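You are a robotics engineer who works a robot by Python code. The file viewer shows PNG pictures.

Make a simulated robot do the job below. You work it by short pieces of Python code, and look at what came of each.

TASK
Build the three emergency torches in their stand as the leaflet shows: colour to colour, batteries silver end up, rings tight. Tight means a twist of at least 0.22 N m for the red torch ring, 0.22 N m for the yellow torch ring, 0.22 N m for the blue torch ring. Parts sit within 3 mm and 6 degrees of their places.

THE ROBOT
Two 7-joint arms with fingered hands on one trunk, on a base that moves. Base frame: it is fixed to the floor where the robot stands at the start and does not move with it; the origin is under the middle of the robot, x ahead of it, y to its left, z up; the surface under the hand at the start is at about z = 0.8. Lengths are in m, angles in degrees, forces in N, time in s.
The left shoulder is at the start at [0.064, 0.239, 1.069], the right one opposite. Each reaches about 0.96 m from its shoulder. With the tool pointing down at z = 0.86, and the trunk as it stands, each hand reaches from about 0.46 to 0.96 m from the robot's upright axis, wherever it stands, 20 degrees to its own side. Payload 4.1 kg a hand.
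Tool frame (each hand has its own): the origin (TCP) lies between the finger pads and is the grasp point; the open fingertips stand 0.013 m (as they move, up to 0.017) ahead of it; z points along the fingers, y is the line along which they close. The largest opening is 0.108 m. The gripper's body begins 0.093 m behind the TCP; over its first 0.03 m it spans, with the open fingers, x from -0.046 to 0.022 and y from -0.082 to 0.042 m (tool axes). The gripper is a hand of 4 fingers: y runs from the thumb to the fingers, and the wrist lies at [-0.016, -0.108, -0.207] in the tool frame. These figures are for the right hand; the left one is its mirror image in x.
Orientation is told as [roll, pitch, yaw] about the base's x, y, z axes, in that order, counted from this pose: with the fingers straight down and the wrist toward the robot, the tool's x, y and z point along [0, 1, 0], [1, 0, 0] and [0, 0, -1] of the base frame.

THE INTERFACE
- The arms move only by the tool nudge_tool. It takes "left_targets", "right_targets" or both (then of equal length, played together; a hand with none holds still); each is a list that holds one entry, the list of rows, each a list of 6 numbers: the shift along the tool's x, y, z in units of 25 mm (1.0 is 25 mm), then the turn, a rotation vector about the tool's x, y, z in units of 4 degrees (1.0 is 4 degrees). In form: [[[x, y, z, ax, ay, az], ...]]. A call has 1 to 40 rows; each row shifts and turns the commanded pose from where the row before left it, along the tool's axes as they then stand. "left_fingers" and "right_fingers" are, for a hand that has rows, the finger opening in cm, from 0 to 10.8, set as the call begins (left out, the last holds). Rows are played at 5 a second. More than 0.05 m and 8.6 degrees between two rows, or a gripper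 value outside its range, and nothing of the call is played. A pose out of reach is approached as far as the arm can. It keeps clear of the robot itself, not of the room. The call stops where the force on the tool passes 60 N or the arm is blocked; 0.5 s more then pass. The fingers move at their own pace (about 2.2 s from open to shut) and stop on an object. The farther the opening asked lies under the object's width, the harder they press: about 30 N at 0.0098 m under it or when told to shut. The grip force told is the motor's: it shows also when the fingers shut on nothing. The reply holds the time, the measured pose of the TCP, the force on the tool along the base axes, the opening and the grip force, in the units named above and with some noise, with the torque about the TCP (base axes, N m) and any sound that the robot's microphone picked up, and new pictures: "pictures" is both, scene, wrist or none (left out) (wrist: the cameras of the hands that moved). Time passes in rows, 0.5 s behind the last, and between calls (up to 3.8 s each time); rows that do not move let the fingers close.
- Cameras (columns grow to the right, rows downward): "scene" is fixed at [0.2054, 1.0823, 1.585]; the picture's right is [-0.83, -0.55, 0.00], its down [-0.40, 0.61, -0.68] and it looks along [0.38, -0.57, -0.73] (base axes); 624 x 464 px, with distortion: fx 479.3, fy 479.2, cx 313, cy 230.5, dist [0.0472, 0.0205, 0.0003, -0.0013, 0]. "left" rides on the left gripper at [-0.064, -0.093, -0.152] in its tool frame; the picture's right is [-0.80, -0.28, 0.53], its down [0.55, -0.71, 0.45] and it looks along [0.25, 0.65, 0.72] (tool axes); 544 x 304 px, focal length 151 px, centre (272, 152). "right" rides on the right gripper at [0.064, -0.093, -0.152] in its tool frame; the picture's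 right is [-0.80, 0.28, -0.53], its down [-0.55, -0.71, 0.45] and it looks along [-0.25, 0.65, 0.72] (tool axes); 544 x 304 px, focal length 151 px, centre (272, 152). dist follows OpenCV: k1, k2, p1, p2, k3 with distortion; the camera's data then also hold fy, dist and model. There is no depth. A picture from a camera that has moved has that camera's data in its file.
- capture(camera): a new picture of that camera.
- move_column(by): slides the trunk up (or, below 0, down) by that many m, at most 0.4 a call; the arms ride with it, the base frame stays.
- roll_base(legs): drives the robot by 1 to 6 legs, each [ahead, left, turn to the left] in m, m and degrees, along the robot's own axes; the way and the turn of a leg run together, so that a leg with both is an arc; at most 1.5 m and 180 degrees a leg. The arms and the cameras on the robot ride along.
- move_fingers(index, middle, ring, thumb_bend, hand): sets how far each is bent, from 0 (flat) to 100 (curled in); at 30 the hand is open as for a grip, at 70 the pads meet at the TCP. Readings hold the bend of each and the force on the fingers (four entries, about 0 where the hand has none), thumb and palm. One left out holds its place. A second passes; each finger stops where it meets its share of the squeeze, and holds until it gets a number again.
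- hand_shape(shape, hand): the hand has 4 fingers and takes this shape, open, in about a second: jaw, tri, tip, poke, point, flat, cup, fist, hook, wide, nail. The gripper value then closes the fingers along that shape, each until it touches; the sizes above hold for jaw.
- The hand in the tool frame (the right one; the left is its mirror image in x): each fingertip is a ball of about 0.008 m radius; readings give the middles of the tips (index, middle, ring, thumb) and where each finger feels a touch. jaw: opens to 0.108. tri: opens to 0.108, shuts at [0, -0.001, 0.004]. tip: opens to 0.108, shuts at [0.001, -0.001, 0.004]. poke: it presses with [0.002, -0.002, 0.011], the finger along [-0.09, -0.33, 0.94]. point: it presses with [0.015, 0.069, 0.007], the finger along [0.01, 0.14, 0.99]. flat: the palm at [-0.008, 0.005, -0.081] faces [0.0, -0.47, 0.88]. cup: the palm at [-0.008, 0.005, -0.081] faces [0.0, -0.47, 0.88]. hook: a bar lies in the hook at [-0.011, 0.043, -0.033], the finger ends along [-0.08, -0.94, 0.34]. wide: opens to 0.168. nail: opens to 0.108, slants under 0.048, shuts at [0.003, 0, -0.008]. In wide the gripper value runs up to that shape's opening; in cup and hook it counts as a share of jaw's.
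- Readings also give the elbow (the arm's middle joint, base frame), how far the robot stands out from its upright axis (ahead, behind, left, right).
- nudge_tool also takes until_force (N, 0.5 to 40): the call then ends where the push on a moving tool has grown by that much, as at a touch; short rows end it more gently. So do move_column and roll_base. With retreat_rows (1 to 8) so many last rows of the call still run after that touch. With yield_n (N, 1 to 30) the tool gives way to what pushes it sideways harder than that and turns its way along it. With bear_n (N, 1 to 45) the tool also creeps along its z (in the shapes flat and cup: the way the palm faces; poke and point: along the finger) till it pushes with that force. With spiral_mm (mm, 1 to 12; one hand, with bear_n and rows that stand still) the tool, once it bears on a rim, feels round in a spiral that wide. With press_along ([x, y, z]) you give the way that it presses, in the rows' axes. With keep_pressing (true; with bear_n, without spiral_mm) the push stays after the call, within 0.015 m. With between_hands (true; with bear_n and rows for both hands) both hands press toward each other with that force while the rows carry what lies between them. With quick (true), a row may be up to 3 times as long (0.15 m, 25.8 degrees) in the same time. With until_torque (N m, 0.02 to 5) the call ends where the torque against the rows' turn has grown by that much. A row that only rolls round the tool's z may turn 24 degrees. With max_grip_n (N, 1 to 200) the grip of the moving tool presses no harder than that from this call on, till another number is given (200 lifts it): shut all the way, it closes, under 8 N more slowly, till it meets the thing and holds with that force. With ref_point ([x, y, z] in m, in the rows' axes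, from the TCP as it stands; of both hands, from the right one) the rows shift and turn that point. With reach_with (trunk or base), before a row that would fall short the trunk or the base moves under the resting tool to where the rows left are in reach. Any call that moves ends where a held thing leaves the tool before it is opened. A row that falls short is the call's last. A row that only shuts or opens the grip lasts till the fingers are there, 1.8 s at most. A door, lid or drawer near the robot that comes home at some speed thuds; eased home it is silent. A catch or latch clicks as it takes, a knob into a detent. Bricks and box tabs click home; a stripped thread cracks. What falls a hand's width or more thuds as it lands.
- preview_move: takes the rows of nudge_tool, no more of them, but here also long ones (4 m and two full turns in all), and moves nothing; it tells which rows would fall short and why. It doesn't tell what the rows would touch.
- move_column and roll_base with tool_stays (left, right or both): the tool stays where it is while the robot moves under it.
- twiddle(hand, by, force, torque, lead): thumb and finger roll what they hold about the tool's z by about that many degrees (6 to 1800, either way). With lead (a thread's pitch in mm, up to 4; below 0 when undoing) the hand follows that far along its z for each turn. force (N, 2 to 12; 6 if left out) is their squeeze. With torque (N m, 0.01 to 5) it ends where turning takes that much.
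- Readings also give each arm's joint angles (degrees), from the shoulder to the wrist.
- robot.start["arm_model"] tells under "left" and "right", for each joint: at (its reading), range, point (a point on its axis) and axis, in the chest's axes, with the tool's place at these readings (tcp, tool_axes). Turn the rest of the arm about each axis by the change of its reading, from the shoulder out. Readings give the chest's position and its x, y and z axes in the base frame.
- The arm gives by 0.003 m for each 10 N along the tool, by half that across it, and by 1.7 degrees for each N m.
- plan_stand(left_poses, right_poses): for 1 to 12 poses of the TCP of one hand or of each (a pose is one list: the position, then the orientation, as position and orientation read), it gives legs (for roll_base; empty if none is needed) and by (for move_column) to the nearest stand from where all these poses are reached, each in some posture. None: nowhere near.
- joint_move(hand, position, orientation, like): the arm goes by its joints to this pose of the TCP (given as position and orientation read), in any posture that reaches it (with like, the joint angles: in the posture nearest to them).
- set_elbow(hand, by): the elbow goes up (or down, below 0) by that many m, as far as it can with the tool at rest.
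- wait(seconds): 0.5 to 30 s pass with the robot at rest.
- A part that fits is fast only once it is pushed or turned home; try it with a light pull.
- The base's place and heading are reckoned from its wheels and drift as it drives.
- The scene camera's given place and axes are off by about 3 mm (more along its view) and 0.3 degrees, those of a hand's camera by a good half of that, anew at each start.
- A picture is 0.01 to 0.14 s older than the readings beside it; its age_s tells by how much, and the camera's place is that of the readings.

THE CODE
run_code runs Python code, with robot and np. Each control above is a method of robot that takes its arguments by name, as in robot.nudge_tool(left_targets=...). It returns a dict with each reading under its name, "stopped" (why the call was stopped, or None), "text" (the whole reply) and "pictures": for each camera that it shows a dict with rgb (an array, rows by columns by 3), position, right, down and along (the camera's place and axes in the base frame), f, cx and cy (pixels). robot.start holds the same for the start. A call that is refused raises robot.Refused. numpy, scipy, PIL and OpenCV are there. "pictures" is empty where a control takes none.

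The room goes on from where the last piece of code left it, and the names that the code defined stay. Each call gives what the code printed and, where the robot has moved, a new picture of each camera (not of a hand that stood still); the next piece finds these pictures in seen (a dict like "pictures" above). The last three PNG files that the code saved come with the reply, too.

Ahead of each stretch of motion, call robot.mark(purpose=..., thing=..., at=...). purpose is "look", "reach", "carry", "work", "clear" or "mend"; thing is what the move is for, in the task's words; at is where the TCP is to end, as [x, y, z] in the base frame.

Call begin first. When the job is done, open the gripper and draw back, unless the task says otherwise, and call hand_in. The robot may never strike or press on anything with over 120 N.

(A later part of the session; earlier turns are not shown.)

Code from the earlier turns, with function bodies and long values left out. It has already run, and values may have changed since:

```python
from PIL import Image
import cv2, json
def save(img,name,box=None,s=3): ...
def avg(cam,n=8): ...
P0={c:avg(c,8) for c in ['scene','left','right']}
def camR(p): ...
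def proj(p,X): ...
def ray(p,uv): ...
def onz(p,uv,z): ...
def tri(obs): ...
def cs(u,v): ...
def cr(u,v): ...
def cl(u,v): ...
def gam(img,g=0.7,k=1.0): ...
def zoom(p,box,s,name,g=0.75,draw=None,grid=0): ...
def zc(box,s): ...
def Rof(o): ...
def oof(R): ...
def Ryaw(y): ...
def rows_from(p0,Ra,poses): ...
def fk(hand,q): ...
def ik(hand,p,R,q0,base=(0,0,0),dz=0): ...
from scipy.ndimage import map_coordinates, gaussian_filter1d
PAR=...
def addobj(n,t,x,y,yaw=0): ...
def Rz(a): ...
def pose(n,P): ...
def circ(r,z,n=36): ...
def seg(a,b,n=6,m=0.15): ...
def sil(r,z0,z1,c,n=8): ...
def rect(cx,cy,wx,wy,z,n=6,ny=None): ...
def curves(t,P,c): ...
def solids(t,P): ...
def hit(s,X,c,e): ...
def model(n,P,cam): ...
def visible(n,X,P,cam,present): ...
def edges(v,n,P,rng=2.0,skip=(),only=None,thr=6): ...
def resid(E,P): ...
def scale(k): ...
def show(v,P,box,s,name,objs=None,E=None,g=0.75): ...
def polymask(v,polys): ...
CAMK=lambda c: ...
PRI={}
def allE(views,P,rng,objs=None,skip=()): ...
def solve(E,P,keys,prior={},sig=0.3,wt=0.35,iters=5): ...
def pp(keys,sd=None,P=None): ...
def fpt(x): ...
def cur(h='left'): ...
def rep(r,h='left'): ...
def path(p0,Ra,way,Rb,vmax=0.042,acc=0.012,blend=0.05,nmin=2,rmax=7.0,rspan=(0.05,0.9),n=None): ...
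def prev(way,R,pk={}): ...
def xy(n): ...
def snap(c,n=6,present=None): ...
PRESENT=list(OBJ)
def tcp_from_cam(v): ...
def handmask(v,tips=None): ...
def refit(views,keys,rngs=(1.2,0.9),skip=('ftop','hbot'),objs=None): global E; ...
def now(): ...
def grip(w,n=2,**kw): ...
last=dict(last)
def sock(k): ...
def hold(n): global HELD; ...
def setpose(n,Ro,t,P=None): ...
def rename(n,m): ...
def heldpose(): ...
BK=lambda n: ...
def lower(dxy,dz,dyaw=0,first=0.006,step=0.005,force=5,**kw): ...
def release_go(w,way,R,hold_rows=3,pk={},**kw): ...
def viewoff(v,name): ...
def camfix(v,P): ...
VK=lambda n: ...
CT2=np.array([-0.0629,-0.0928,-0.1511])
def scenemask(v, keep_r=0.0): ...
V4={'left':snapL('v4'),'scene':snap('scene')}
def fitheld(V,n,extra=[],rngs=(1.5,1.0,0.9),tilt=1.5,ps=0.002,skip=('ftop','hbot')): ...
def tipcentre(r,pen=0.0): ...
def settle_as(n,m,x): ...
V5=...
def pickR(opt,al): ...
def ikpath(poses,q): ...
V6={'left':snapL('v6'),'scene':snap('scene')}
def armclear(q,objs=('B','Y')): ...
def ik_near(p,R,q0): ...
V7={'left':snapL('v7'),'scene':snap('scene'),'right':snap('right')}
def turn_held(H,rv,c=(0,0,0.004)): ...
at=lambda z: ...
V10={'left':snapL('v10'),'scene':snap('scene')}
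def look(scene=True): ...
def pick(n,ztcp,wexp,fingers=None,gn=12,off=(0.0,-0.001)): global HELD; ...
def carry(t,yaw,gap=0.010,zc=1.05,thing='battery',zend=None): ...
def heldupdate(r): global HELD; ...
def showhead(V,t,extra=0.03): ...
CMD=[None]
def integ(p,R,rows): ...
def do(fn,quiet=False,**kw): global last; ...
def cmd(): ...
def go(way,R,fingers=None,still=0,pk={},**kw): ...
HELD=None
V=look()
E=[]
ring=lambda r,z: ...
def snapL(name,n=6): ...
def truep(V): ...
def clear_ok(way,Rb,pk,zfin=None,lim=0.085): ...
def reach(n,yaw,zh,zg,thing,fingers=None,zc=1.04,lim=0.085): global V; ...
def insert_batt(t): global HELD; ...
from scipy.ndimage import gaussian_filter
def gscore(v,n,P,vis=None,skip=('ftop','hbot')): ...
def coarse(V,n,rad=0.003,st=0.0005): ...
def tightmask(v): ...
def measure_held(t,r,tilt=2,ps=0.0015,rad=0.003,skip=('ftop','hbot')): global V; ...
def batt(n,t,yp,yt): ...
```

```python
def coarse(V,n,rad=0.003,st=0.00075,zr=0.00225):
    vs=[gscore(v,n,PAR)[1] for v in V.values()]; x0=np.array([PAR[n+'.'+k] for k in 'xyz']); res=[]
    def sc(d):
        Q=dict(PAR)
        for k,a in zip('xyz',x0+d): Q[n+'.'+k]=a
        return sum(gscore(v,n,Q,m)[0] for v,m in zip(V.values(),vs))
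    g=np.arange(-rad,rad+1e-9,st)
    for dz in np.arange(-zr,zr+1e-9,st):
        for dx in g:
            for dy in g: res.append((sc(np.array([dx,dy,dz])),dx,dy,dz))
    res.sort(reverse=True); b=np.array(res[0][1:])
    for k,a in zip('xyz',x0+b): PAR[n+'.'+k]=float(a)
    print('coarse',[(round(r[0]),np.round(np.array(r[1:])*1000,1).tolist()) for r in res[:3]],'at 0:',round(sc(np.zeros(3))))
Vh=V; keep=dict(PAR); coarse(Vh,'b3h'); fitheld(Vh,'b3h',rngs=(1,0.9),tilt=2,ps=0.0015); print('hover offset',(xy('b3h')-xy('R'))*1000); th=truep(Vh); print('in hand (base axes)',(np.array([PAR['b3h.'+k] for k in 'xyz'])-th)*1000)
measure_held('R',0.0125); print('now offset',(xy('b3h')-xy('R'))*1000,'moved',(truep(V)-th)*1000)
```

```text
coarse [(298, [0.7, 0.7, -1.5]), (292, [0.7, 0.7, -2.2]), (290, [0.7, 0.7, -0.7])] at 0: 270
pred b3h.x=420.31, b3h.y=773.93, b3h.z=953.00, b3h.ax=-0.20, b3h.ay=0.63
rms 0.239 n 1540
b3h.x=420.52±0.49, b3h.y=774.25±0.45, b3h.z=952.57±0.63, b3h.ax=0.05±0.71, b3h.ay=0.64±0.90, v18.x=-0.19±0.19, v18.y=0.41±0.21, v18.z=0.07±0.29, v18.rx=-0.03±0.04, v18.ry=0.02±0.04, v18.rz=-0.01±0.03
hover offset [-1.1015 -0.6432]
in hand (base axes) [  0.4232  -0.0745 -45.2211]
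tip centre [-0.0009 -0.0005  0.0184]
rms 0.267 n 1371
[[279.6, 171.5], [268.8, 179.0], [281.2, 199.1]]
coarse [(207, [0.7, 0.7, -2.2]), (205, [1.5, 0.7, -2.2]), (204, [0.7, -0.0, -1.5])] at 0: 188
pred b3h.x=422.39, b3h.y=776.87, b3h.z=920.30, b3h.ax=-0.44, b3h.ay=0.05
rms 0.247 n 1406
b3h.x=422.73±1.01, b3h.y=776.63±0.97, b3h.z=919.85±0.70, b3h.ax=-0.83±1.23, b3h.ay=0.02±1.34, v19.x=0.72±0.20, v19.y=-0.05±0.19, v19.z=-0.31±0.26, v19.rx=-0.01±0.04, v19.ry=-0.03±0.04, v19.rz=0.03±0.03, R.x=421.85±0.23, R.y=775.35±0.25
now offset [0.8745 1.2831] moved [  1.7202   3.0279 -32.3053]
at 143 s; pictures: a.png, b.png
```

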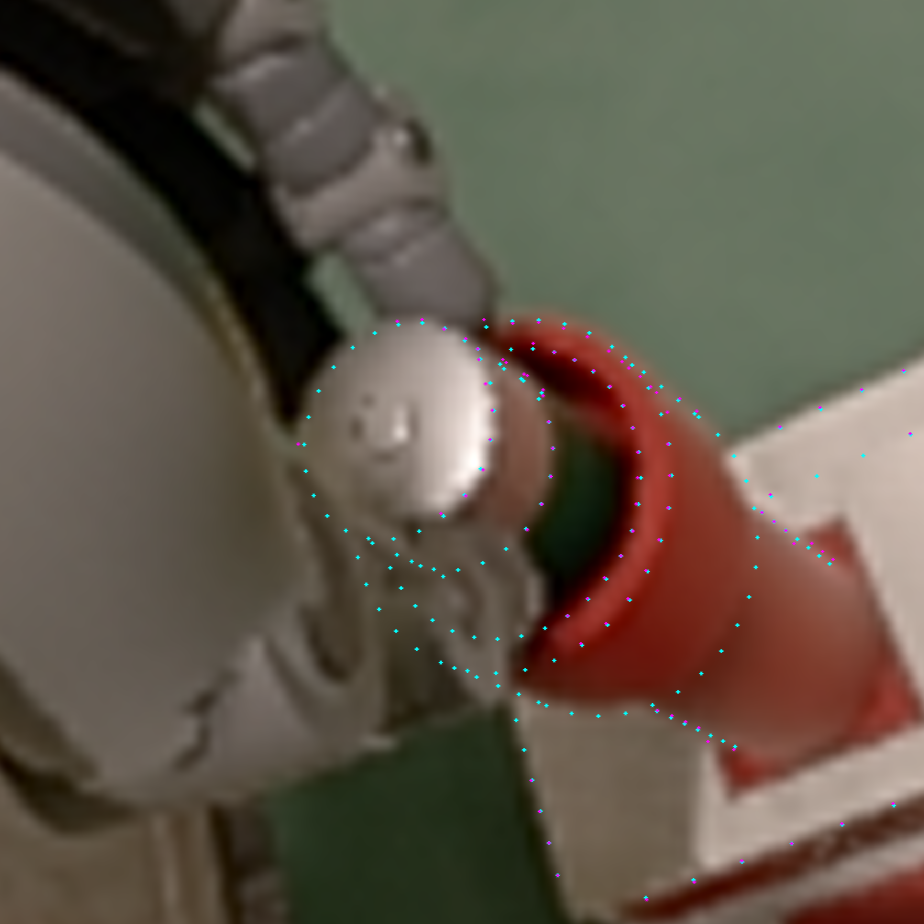

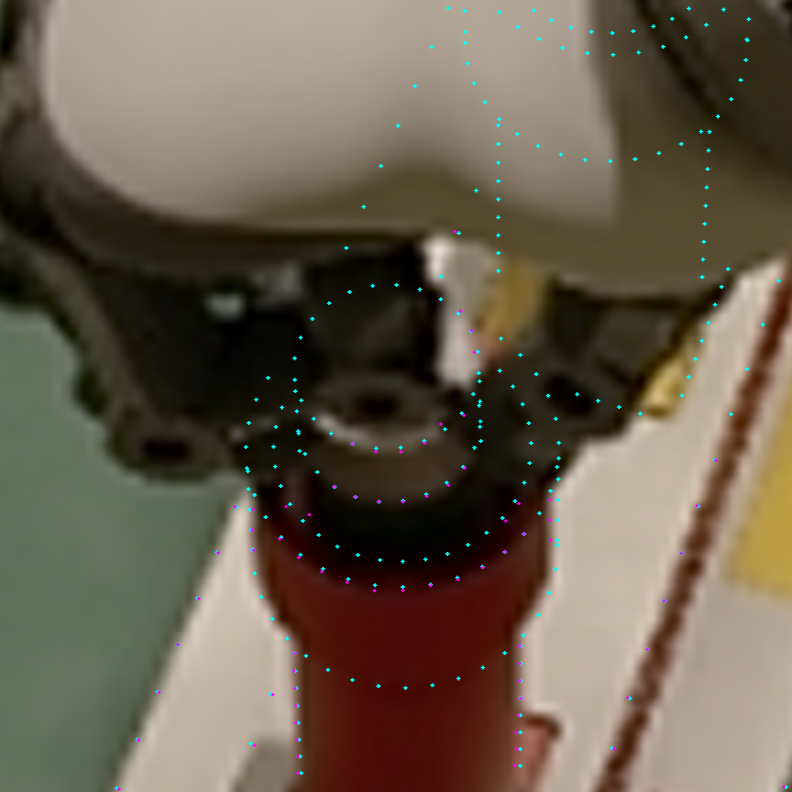

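```python
p,R=cur(); d=np.array([-0.0007,-0.0018]); ps=[(p+np.r_[d,z],R) for z in(0.0005,0.0,-0.002,-0.005,-0.008)]
r=do('nudge_tool',left_targets=[rows_from(p,R,ps)],until_force=3)
if not r['stopped']:
    robot.mark(purpose='clear',thing='battery',at=[float(v) for v in cur()[0]+[0,0,0.05]])
    grip(4.4,n=1); PRESENT.remove(HELD[0]); HELD=None
    V=look(); E=[]; showhead(V,'R')
```

```text
t 144.9 stop: None | p [0.4209, 0.775, 0.9584] o [-0.2, 0.3, 20.0] F [-0.1, -0.8, 0.0] T [-0.01, 0.02, 0.04] w 0.0186 g 12.2 ff [5.9, 5.1, 0.0, 0.1, 9.3, 0.1]
    {'left_touch': [[-0.0071, 0.011, 0.0037], [0.0059, 0.0117, 0.004], None, [-0.0006, -0.0122, 0.003]], "left joints allow a turn about the tool's z of": [90.0, -140.0]}
    err mm [ 0.8 -0.3  0.9] deg [-0.   0.1  0.1]
t 146.3 stop: None | p [0.421, 0.7749, 0.9589] o [-0.2, 0.3, 20.0] F [0.6, 0.2, -0.5] T [0.01, 0.01, 0.0] w 0.0432 g 0.0 ff [0.0, 0.1, 0.0, 0.0, 0.0, 0.0]
    {'left_mean force': [-0.24, -0.06, -0.34], "left joints allow a turn about the tool's z of": [90.0, -140.0]}
    err mm [ 0.7 -0.3  1.1] deg [-0.   0.1  0.1]
at 146 s; pictures: scene, left, a.png, b.png
```

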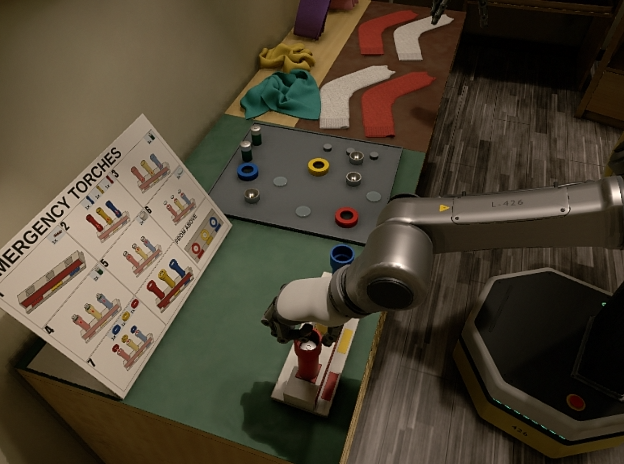

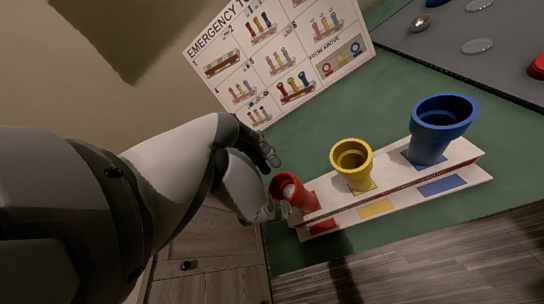

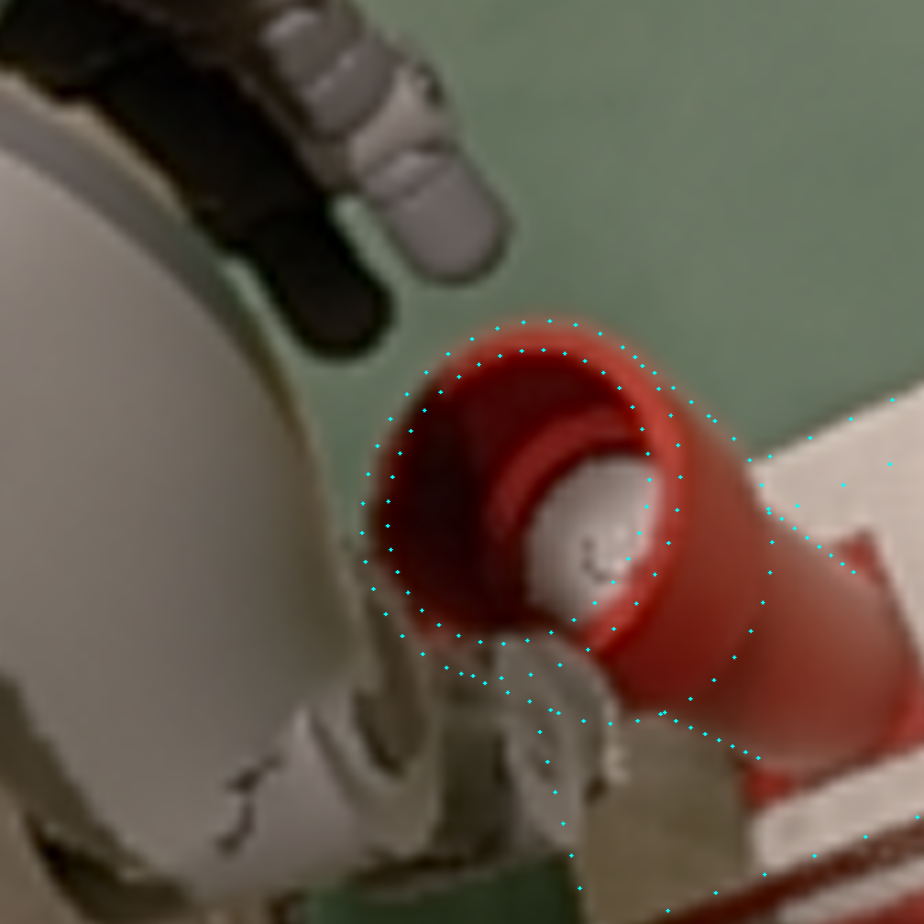

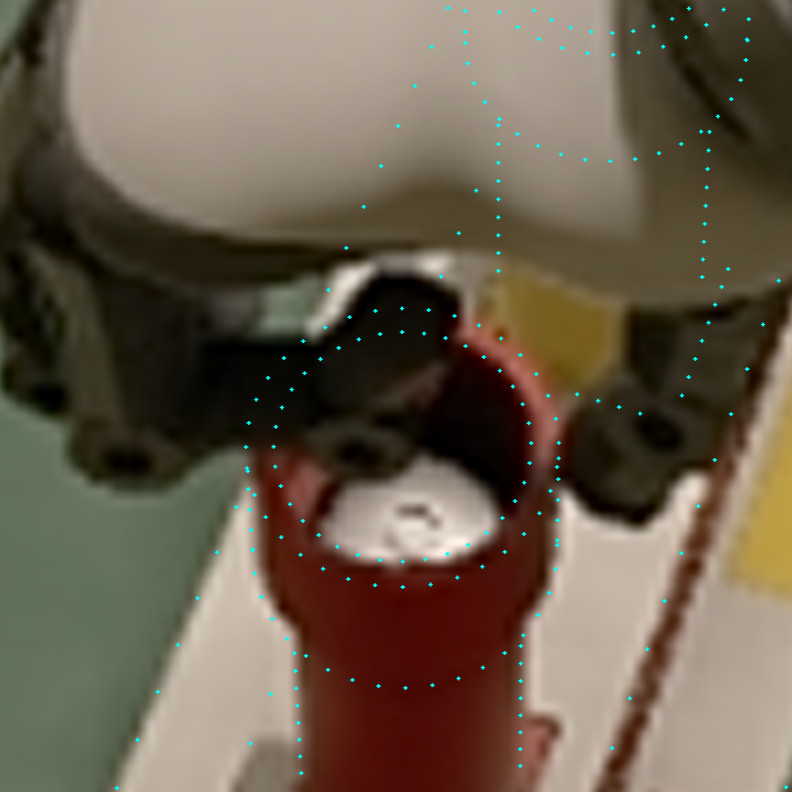

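```python
PAR['R.x'],PAR['R.y']=0.4215,0.775
def insert_batt(t):
    global HELD
    n=HELD[0]; d=xy(t)-xy(n); e1=truep(V)-cmd()[0]; print('correct',(d*1000).round(1),'servo err',(e1*1000).round(1)); d=d+0.5*e1[:2]
    if np.linalg.norm(d)>0.004 or np.hypot(PAR[n+'.ax'],PAR[n+'.ay'])>3.5: return False
    r=lower(d,truep(V)[2]-0.9585,first=0.008,force=3)
    if r['stopped']: return False
    robot.mark(purpose='clear',thing='battery',at=[float(v) for v in cur()[0]+[0,0,0.05]])
    grip(4.4,n=1); PRESENT.remove(n); HELD=None; return True
print(batt('b2','Y',10,12))
```

```text
rows 28 arm clearance 0.202 q [ 73.  41. -57.  49.  57. -61.  35.]
every row is in reach
t 153.1 stop: None | p [0.8923, 0.3646, 0.9017] o [0.2, -0.1, 10.3] F [0.3, -0.2, 0.0] T [0.02, 0.0, 0.01] w 0.0439 g 0.0 ff [0.0, 0.0, 0.1, 0.1, 0.1, 0.0]
    {"left joints allow a turn about the tool's z of": [30.0, -40.0]}
    err mm [2.9 1.9 1.7] deg [ 0.2 -0.1  0.3]
[ 73.8  41.5 -49.7  51.1  53.4 -67.2  33.2] [0.44  0.381 1.022] [0.209, 0.29, 0.376]
rms 0.253 n 1247
b2 shift [-0. -0.] edge pts 61 true-cmd [0.9 2.2 1.7]
t 154.6 stop: None | p [0.8912, 0.3642, 0.854] o [0.2, 0.0, 10.3] F [-0.1, 0.2, 0.0] T [0.02, -0.01, 0.0] w 0.0439 g 0.1 ff [0.1, 0.0, 0.0, 0.0, 0.0, 0.1]
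    {"left joints allow a turn about the tool's z of": [30.0, -40.0]}
    err mm [ 1.8  1.5 -0.5] deg [0.2 0.  0.3]
t 156.1 stop: None | p [0.8908, 0.3635, 0.8552] o [0.2, -0.1, 10.3] F [-0.4, -0.3, 0.7] T [0.01, -0.01, -0.02] w 0.0211 g 10.0 ff [1.2, 0.1, 0.1, 0.1, 1.3, 0.0]
    {'left_mean force': [-0.1, 0.09, 0.06], 'left_touch': [[-0.0077, 0.0087, 0.0045], None, None, [-0.0005, -0.0159, 0.0022]], "left joints allow a turn about the tool's z of": [30.0, -40.0]}
    err mm [0.9 0.3 0.8] deg [ 0.2 -0.1  0.2]
tips [[-0.0095, 0.0157, 0.004], [0.01, 0.0152, 0.0042], [0.0268, -0.0073, -0.0598], [0.0013, -0.022, 0.0028]] centre [-0.0002 -0.002   0.02  ]
NOT HELD WELL
pick
at 156 s; pictures: scene, left
```

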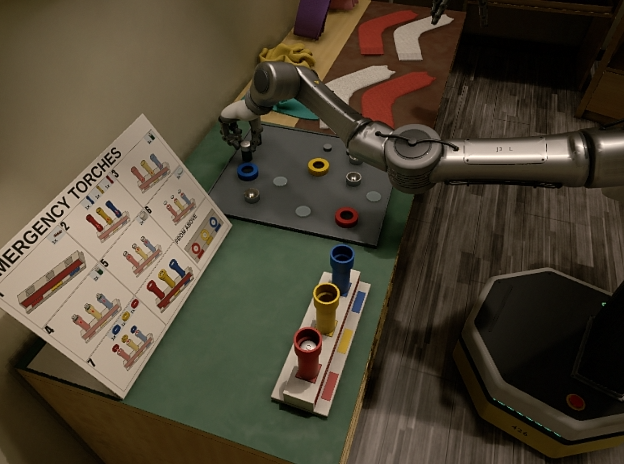

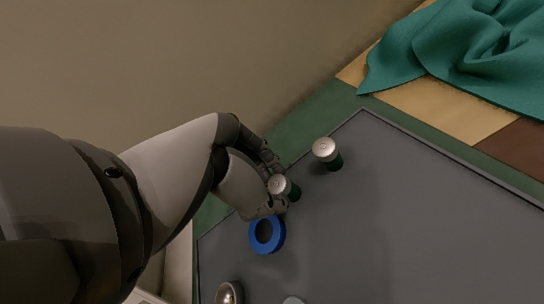

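```python
def took(n,wexp,two=True):
    global HELD
    ff=last['left_finger forces']
    if not(ff[4]>2.5 and ff[0]>0.7 and ff[1]>0.7):
        do('wait',seconds=0.6); ff=last['left_finger forces']
    c=tipcentre(wexp/2); print('tips',last['left_fingertips'],'centre',c)
    if not(ff[4]>2.5 and ff[0]>0.7 and ff[1]>0.7): print('NOT HELD WELL'); return False
    p,R=cur(); rename(n,n+'h'); HELD=(n+'h',R.T@np.eye(3),np.array([c[0],c[1],p[2]-PAR['zm']+0.0008])); return True
def pick(n,ztcp,wexp,fingers=None,gn=12,off=(0.0,0.0)):
    p,R=cmd(); R=Ryaw(round(oof(R)[2])); tg=np.r_[xy(n),ztcp]-R@np.array([off[0],off[1],0])
    go([np.r_[tg[:2],(p[2]+ztcp)/2],tg],R,fingers=fingers,pk=dict(vmax=0.012,acc=0.005,blend=0.01))
    if last['stopped']: return False
    grip(0,n=3,max_grip_n=gn); return took(n,wexp)
if took('b2',0.025) and carry('Y',12,zend=0.958):
    measure_held('Y',0.0125); print(insert_batt('Y'))
```

```text
t 156.7 stop: None | p [0.8906, 0.3635, 0.8549] o [0.2, -0.1, 10.3] F [0.7, -0.2, 0.7] T [0.0, 0.01, -0.02] w 0.02 g 8.0 ff [4.3, 3.6, 0.0, 0.0, 6.6, 0.0]
    {'left_mean force': [-0.26, -0.03, 0.37], 'left_touch': [[-0.0079, 0.0111, 0.0047], [0.0048, 0.0094, 0.0036], None, [-0.0008, -0.0141, 0.0025]]}
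tips [[-0.0104, 0.0161, 0.0037], [0.0086, 0.0125, 0.0029], [0.0273, -0.0062, -0.0665], [0.0007, -0.0203, 0.0019]] centre [-0.004  -0.0018  0.0191]
every row is in reach
t 163.6 stop: None | p [0.4463, 0.6916, 0.9966] o [0.0, 0.1, 11.9] F [0.2, 0.3, -0.9] T [0.0, 0.01, -0.01] w 0.0177 g 11.7 ff [7.3, 4.7, 0.0, 0.1, 9.9, 0.0]
    {'left_mean force': [0.22, -0.1, -0.51], 'left_touch': [[-0.0071, 0.0107, 0.0043], [0.0064, 0.0078, 0.0034], None, [-0.0012, -0.014, 0.0028]], "left joints allow a turn about the tool's z of": [100.0, -180.0]}
    err mm [ 1.2 -0.1 -1.6] deg [-0.   0.1 -0.1]
tip centre [-0.0024 -0.0014  0.0182]
rms 0.262 n 1674
[[280.0, 170.8], [268.6, 180.9], [281.5, 198.6]]
coarse [(326, [-0.0, -0.8, 1.5]), (320, [-0.0, -0.8, 0.8]), (314, [0.7, -0.8, 0.8])] at 0: 291
pred b2h.x=444.44, b2h.y=689.09, b2h.z=953.69, b2h.ax=-0.24, b2h.ay=0.15
rms 0.259 n 1697
b2h.x=444.14±0.53, b2h.y=689.00±0.54, b2h.z=953.06±0.62, b2h.ax=-0.45±0.78, b2h.ay=1.46±0.89, v22.x=-0.45±0.22, v22.y=0.63±0.25, v22.z=-0.14±0.31, v22.rx=0.00±0.04, v22.ry=0.01±0.04, v22.rz=-0.05±0.02, Y.x=443.98±0.18, Y.y=687.48±0.22
correct [-0.2 -1.5] servo err [-0.2  0.9 -1.1]
t 166.0 stop: stopped in row 9 (left hand): the force on the tool changed by as much as was asked; the commanded pose now lies on the row's line, as far along as the tool got | p [0.4463, 0.6916, 0.9639] o [0.2, -0.2, 11.9] F [-0.4, -0.7, -0.2] T [0.03, 0.0, -0.02] w 0.018 g 11.7 ff [7.6, 5.4, 0.0, 0.1, 9.2, 0.0]
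    {'left_touch': [[-0.0077, 0.0098, 0.004], [0.0053, 0.0074, 0.0063], None, [-0.0017, -0.0139, 0.0031]], "left joints allow a turn about the tool's z of": [110.0, -10.0]}
False
at 166 s; pictures: scene, left, a.png, b.png
```

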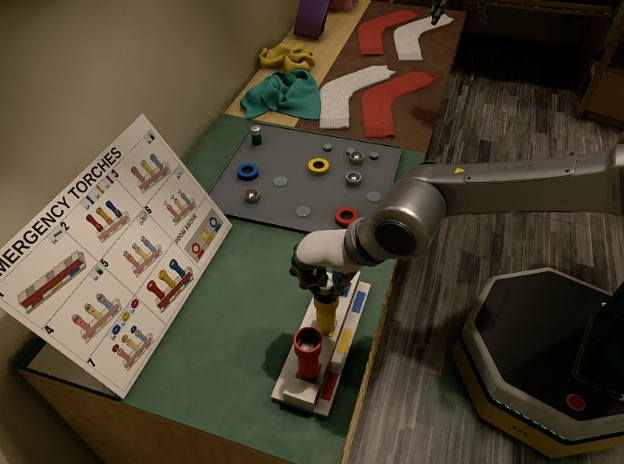

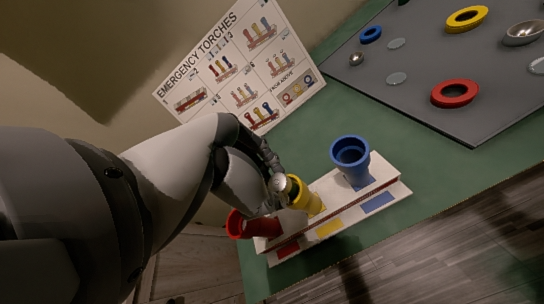

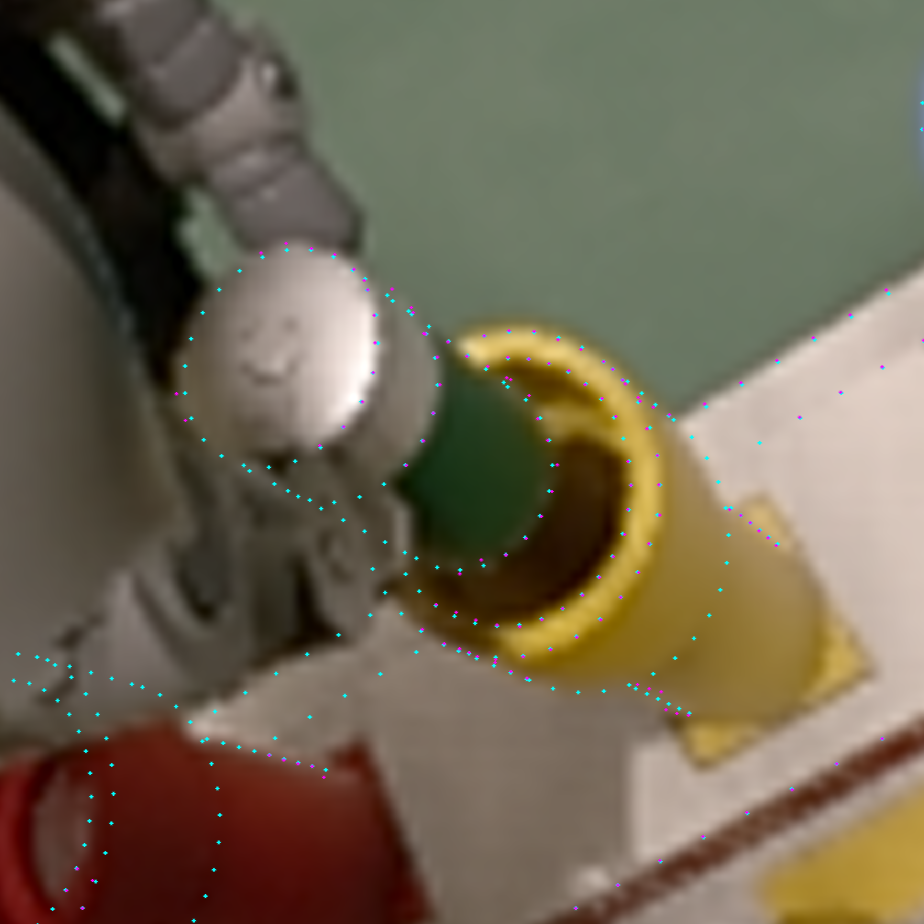

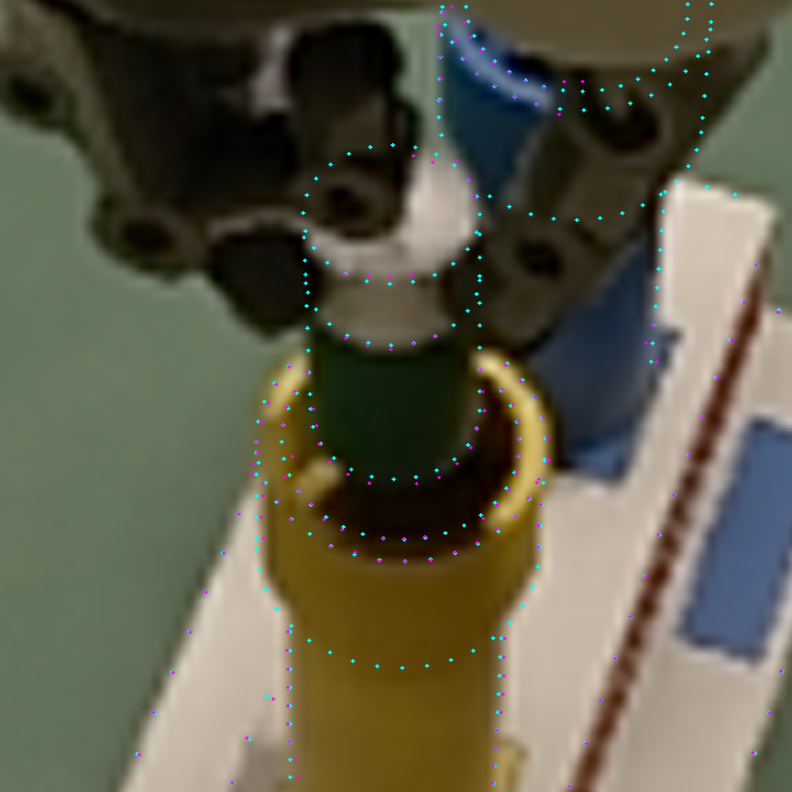

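```python
def refix(t):
    global HELD
    n=HELD[0]; th=truep(V); o1=xy(n)-xy(t); measure_held(t,0.0125,rad=0.00225); o2=xy(n)-xy(t); o1=o1+(truep(V)-th)[:2]; print('offsets',o1*1000,o2*1000)
    d=-0.5*(o1+o2)
    if not 0.0005<np.linalg.norm(d)<0.004: return False
    p,R=cur(); dz=0.9585-p[2]; ps=[(p+np.r_[d,z],R) for z in(0.0005,0.0,dz*0.3,dz*0.65,dz)]
    r=do('nudge_tool',left_targets=[rows_from(p,R,ps)],until_force=3)
    if r['stopped']: return False
    robot.mark(purpose='clear',thing='battery',at=[float(v) for v in cur()[0]+[0,0,0.05]])
    grip(4.4,n=1); PRESENT.remove(HELD[0]); HELD=None; return True
print(refix('Y'))
```

```text
tip centre [-0.002 -0.002  0.018]
rms 0.266 n 1576
[[280.5, 172.4], [268.8, 181.5], [282.5, 199.4]]
coarse [(220, [0.8, -1.5, 1.5]), (220, [0.8, -1.5, 0.8]), (216, [1.5, -1.5, 0.8])] at 0: 152
pred b2h.x=445.34, b2h.y=687.32, b2h.z=922.10, b2h.ax=0.02, b2h.ay=-0.10
rms 0.259 n 1576
b2h.x=445.77±1.01, b2h.y=687.22±0.93, b2h.z=921.46±0.63, b2h.ax=-0.32±1.21, b2h.ay=0.17±1.32, v23.x=-0.20±0.19, v23.y=-0.00±0.22, v23.z=1.44±0.24, v23.rx=-0.06±0.04, v23.ry=-0.02±0.04, v23.rz=-0.04±0.02, Y.x=444.02±0.23, Y.y=687.39±0.23
offsets [ 0.9475 -0.0319] [ 1.7467 -0.1726]
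t 167.5 stop: None | p [0.4451, 0.6907, 0.9587] o [0.2, -0.2, 11.9] F [-0.1, 0.4, -1.0] T [0.02, 0.01, -0.02] w 0.0182 g 12.3 ff [7.6, 5.0, 0.0, 0.0, 9.6, 0.0]
    {'left_touch': [[-0.0077, 0.0108, 0.0039], [0.005, 0.0082, 0.0053], None, [0.0, -0.0143, 0.0027]], "left joints allow a turn about the tool's z of": [120.0, -10.0]}
    err mm [ 0.1 -1.   0.2] deg [0. 0. 0.]
t 169.0 stop: None | p [0.4448, 0.69, 0.9591] o [0.2, -0.2, 11.9] F [0.6, 0.6, 0.9] T [-0.03, -0.02, 0.01] w 0.0433 g 0.1 ff [0.0, 0.1, 0.1, 0.1, 0.0, 0.0]
    {'left_mean force': [0.02, -0.14, -0.25], "left joints allow a turn about the tool's z of": [120.0, -10.0]}
    err mm [-0.2 -1.4  0.5] deg [0. 0. 0.]
True
at 169 s; pictures: scene, left, a.png, b.png
```

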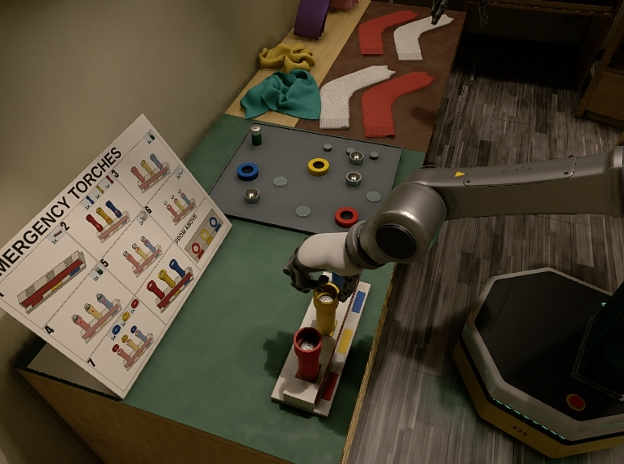

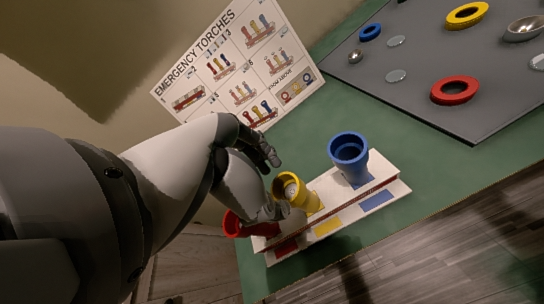

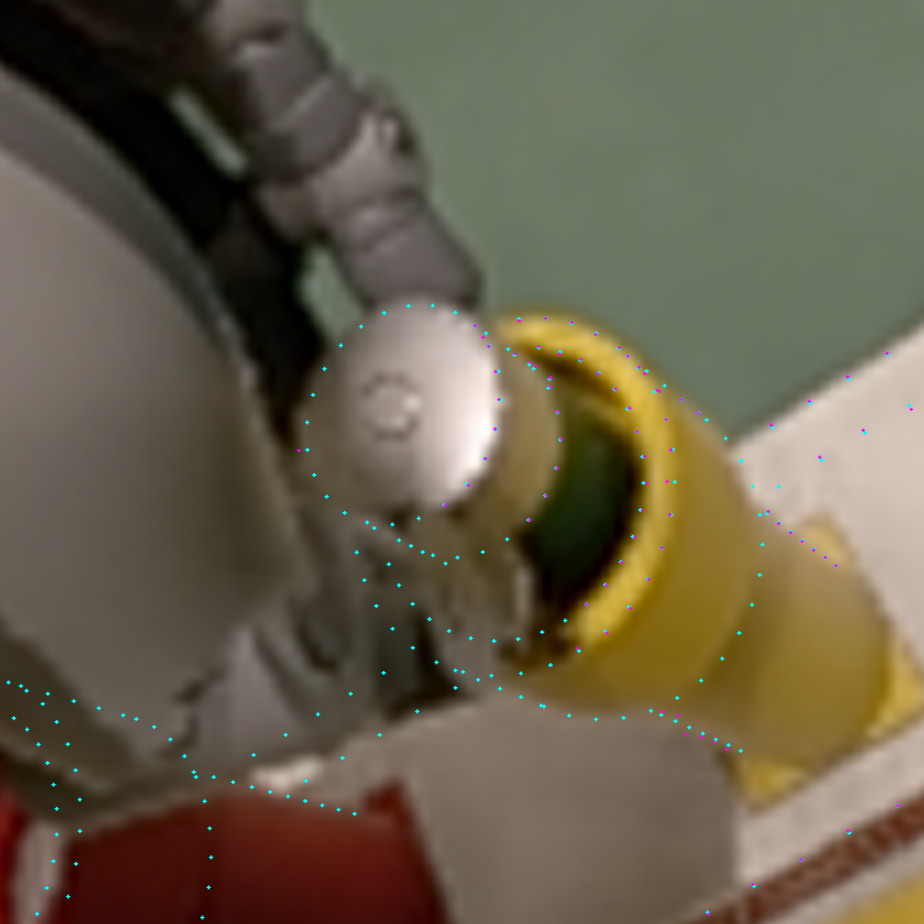

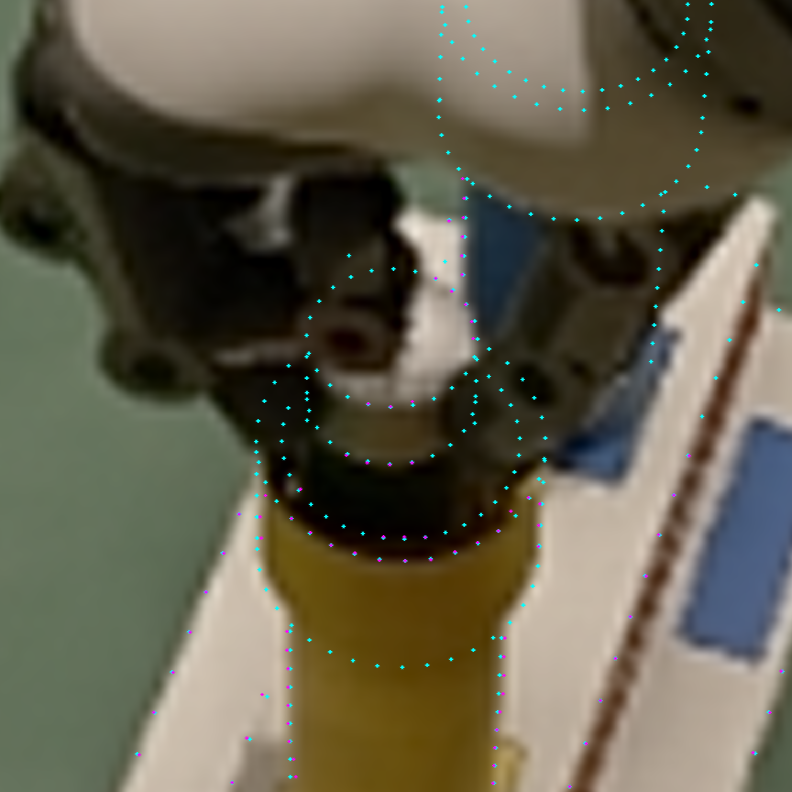

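```python
s=batt('b1','B',5,8); print(s)
if s=='insert' and last['stopped']: print(refix('B'))
```

```text
rows 27 arm clearance 0.203 q [ 77.  33. -58.  41.  59. -59.  30.]
every row is in reach
t 175.7 stop: None | p [0.9102, 0.2957, 0.9022] o [-0.1, -0.1, 5.1] F [0.2, 0.7, 0.0] T [-0.03, 0.02, 0.03] w 0.0434 g 0.1 ff [0.0, 0.0, 0.0, 0.0, 0.0, 0.0]
    {"left joints allow a turn about the tool's z of": [20.0, -30.0]}
    err mm [-0.1 -0.2  2.2] deg [-0.1 -0.1  0.1]
[ 77.   34.  -48.2  44.7  52.5 -66.3  28.9] [0.46  0.322 1.029] [0.265, 0.349, 0.436]
rms 0.236 n 1122
b1 shift [ 0.3 -0. ] edge pts 59 true-cmd [-0.6  0.8  2.8]
t 177.4 stop: None | p [0.9117, 0.2952, 0.8528] o [-0.2, -0.1, 5.1] F [-0.3, 0.0, 0.6] T [-0.02, 0.02, -0.01] w 0.0434 g 0.0 ff [0.0, 0.0, 0.0, 0.0, 0.0, 0.0]
    {"left joints allow a turn about the tool's z of": [20.0, -30.0]}
    err mm [ 1.1 -0.7 -1.7] deg [-0.2 -0.1  0.1]
t 179.7 stop: None | p [0.9118, 0.2952, 0.8528] o [-0.2, -0.1, 5.1] F [-0.2, 0.2, -0.4] T [0.0, 0.02, -0.02] w 0.0184 g 12.0 ff [6.0, 4.7, 0.1, 0.0, 11.0, 0.0]
    {'left_mean force': [0.01, -0.02, 0.08], 'left_touch': [[-0.0074, 0.0109, 0.0036], [0.007, 0.0109, 0.0042], None, [-0.0004, -0.0127, 0.0029]], "left joints allow a turn about the tool's z of": [20.0, -30.0]}
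    err mm [ 0.9 -0.5 -1.2] deg [-0.1 -0.1  0.1]
tips [[-0.0085, 0.0158, 0.0041], [0.0101, 0.0153, 0.0035], [0.026, -0.0052, -0.0692], [0.0012, -0.0194, 0.0031]] centre [ 0.0004 -0.0007  0.0187]
every row is in reach
t 186.6 stop: None | p [0.4667, 0.6001, 0.9962] o [-0.2, 0.0, 8.2] F [-0.7, -0.9, -0.2] T [0.01, 0.03, -0.02] w 0.0177 g 12.3 ff [5.9, 5.5, 0.1, 0.0, 10.2, 0.1]
    {'left_mean force': [0.18, -0.04, -0.84], 'left_touch': [[-0.0069, 0.0104, 0.0033], [0.0075, 0.0113, 0.0044], None, [0.0001, -0.0132, 0.003]], "left joints allow a turn about the tool's z of": [110.0, -70.0]}
    err mm [-0.  -0.1  0.1] deg [-0.2 -0.   0.2]
tip centre [ 0.0004 -0.0007  0.0187]
rms 0.253 n 1615
[[279.3, 171.1], [267.9, 178.4], [281.6, 198.6]]
coarse [(290, [1.5, -0.8, -0.7]), (289, [2.2, -0.8, -1.5]), (288, [1.5, -0.8, -1.5])] at 0: 257
pred b1h.x=467.09, b1h.y=599.74, b1h.z=954.25, b1h.ax=-0.01, b1h.ay=0.10
rms 0.251 n 1648
b1h.x=466.75±0.58, b1h.y=599.67±0.54, b1h.z=953.87±0.58, b1h.ax=-0.17±0.80, b1h.ay=0.57±1.03, v25.x=-0.68±0.24, v25.y=0.41±0.36, v25.z=0.26±0.22, v25.rx=0.02±0.04, v25.ry=0.01±0.04, v25.rz=-0.08±0.03, B.x=465.99±0.21, B.y=600.46±0.25
correct [-0.8  0.8] servo err [-0.4  0.2  1.3]
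t 188.9 stop: None | p [0.4654, 0.6004, 0.9572] o [-0.2, 0.0, 8.2] F [-0.3, -0.5, -0.5] T [0.02, -0.01, 0.02] w 0.0175 g 11.6 ff [5.3, 5.2, 0.1, 0.0, 9.9, 0.0]
    {'left_touch': [[-0.0071, 0.011, 0.0041], [0.0056, 0.0105, 0.0042], None, [0.0, -0.0123, 0.0033]], "left joints allow a turn about the tool's z of": [120.0, -90.0]}
    err mm [-0.3 -0.8 -0. ] deg [-0.1 -0.   0.1]
t 190.4 stop: None | p [0.4654, 0.6005, 0.9574] o [-0.2, 0.0, 8.2] F [-0.1, 0.1, 0.0] T [0.0, 0.03, 0.03] w 0.0419 g 0.2 ff [0.0, 0.0, 0.0, 0.1, 0.0, 0.1]
    {'left_mean force': [0.18, -0.11, -0.29], "left joints allow a turn about the tool's z of": [120.0, -90.0]}
    err mm [-0.2 -0.4  0.2] deg [-0.1 -0.   0.1]
ok
at 190 s; pictures: scene, left, a.png, b.png
```

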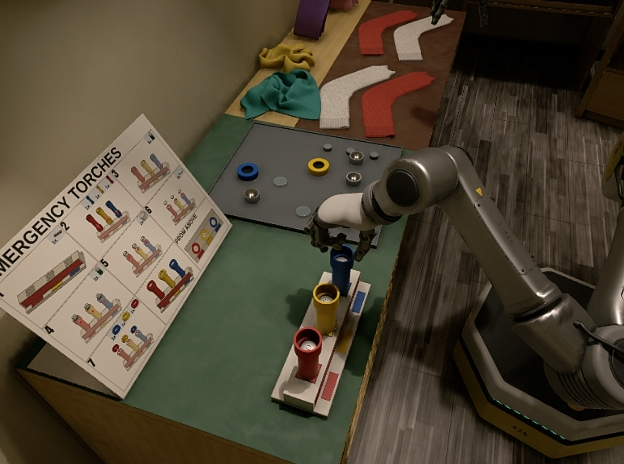

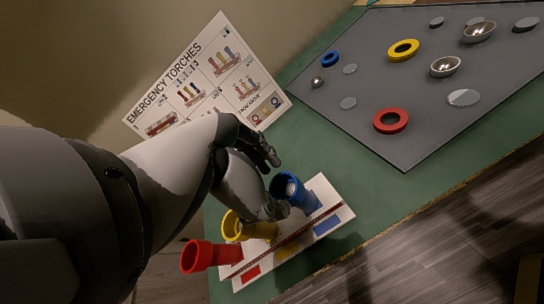

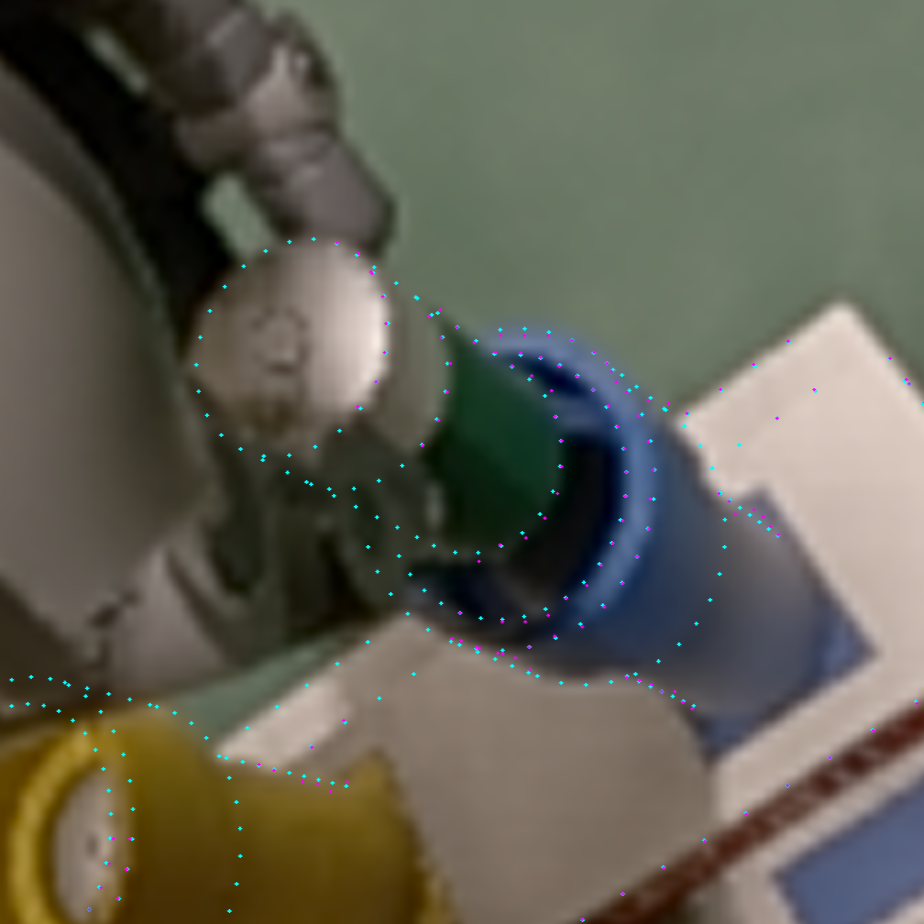

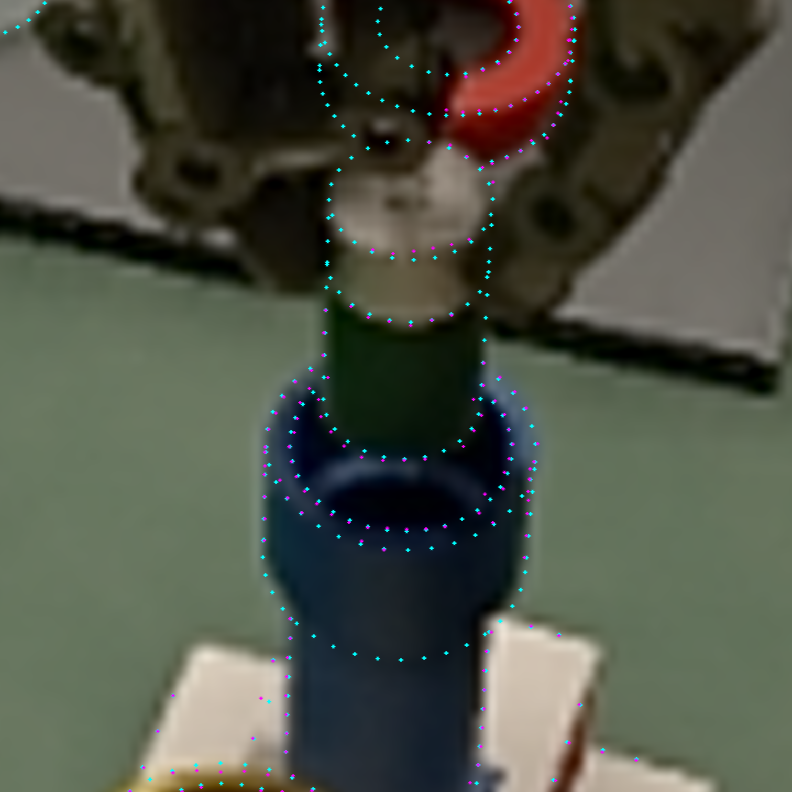

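```python
print(reach('refl2',3,0.868,0.828,'reflector',fingers=5.2))
def crop(v,n,s=14,h=20,z=0.008,ov=False):
    u=proj(camfix(v,PAR),np.r_[xy(n),PAR.get(n+'.z',PAR['zm'])+z])[0].round().astype(int); b=(u[0]-h,u[1]-h,u[0]+h,u[1]+h)
    return show(v,PAR,b,s,None,objs=[n]) if ov else zoom(v,b,s,None)
Vr=V
L_=[(V['left'],'refl2'),(V['left'],'refl3'),(V7['left'],'refl1'),(V6['left'],'refl2'),(V4['left'],'refl2'),(V5['right'],'refl2'),(V10['scene'],'refl1'),(P0['right'],'refl2')]
for ov,nm in((False,'a.png'),(True,'b.png')):
    ims=[crop(v,n,8,24,ov=ov) for v,n in L_]; Image.fromarray(np.vstack([np.hstack(ims[:4]),np.hstack(ims[4:])])).save(nm)
```

```text
rows 21 arm clearance 0.256 q [-66. 147.  40. 118.  40. -35. 107.]
every row is in reach
t 195.1 stop: None | p [0.6164, 0.2901, 0.8681] o [-0.1, 0.1, 3.0] F [0.6, 0.1, -0.3] T [-0.02, 0.0, -0.02] w 0.05 g 0.0 ff [0.0, 0.0, 0.0, 0.0, 0.0, 0.0]
    {"left joints allow a turn about the tool's z of": [230.0, -100.0]}
    err mm [ 0.7 -1.   0.1] deg [-0.1  0.1  0. ]
[ 44.1  65.9 -39.9 127.6  47.3 -85.3  65.7] [0.281 0.548 0.964] [0.15, 0.189, 0.241]
rms 0.265 n 1192
refl2 shift [-0.2  0.4] edge pts 44 true-cmd [-0.8 -0.2  1.4]
True
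at 195 s; pictures: scene, left, a.png, b.png
```

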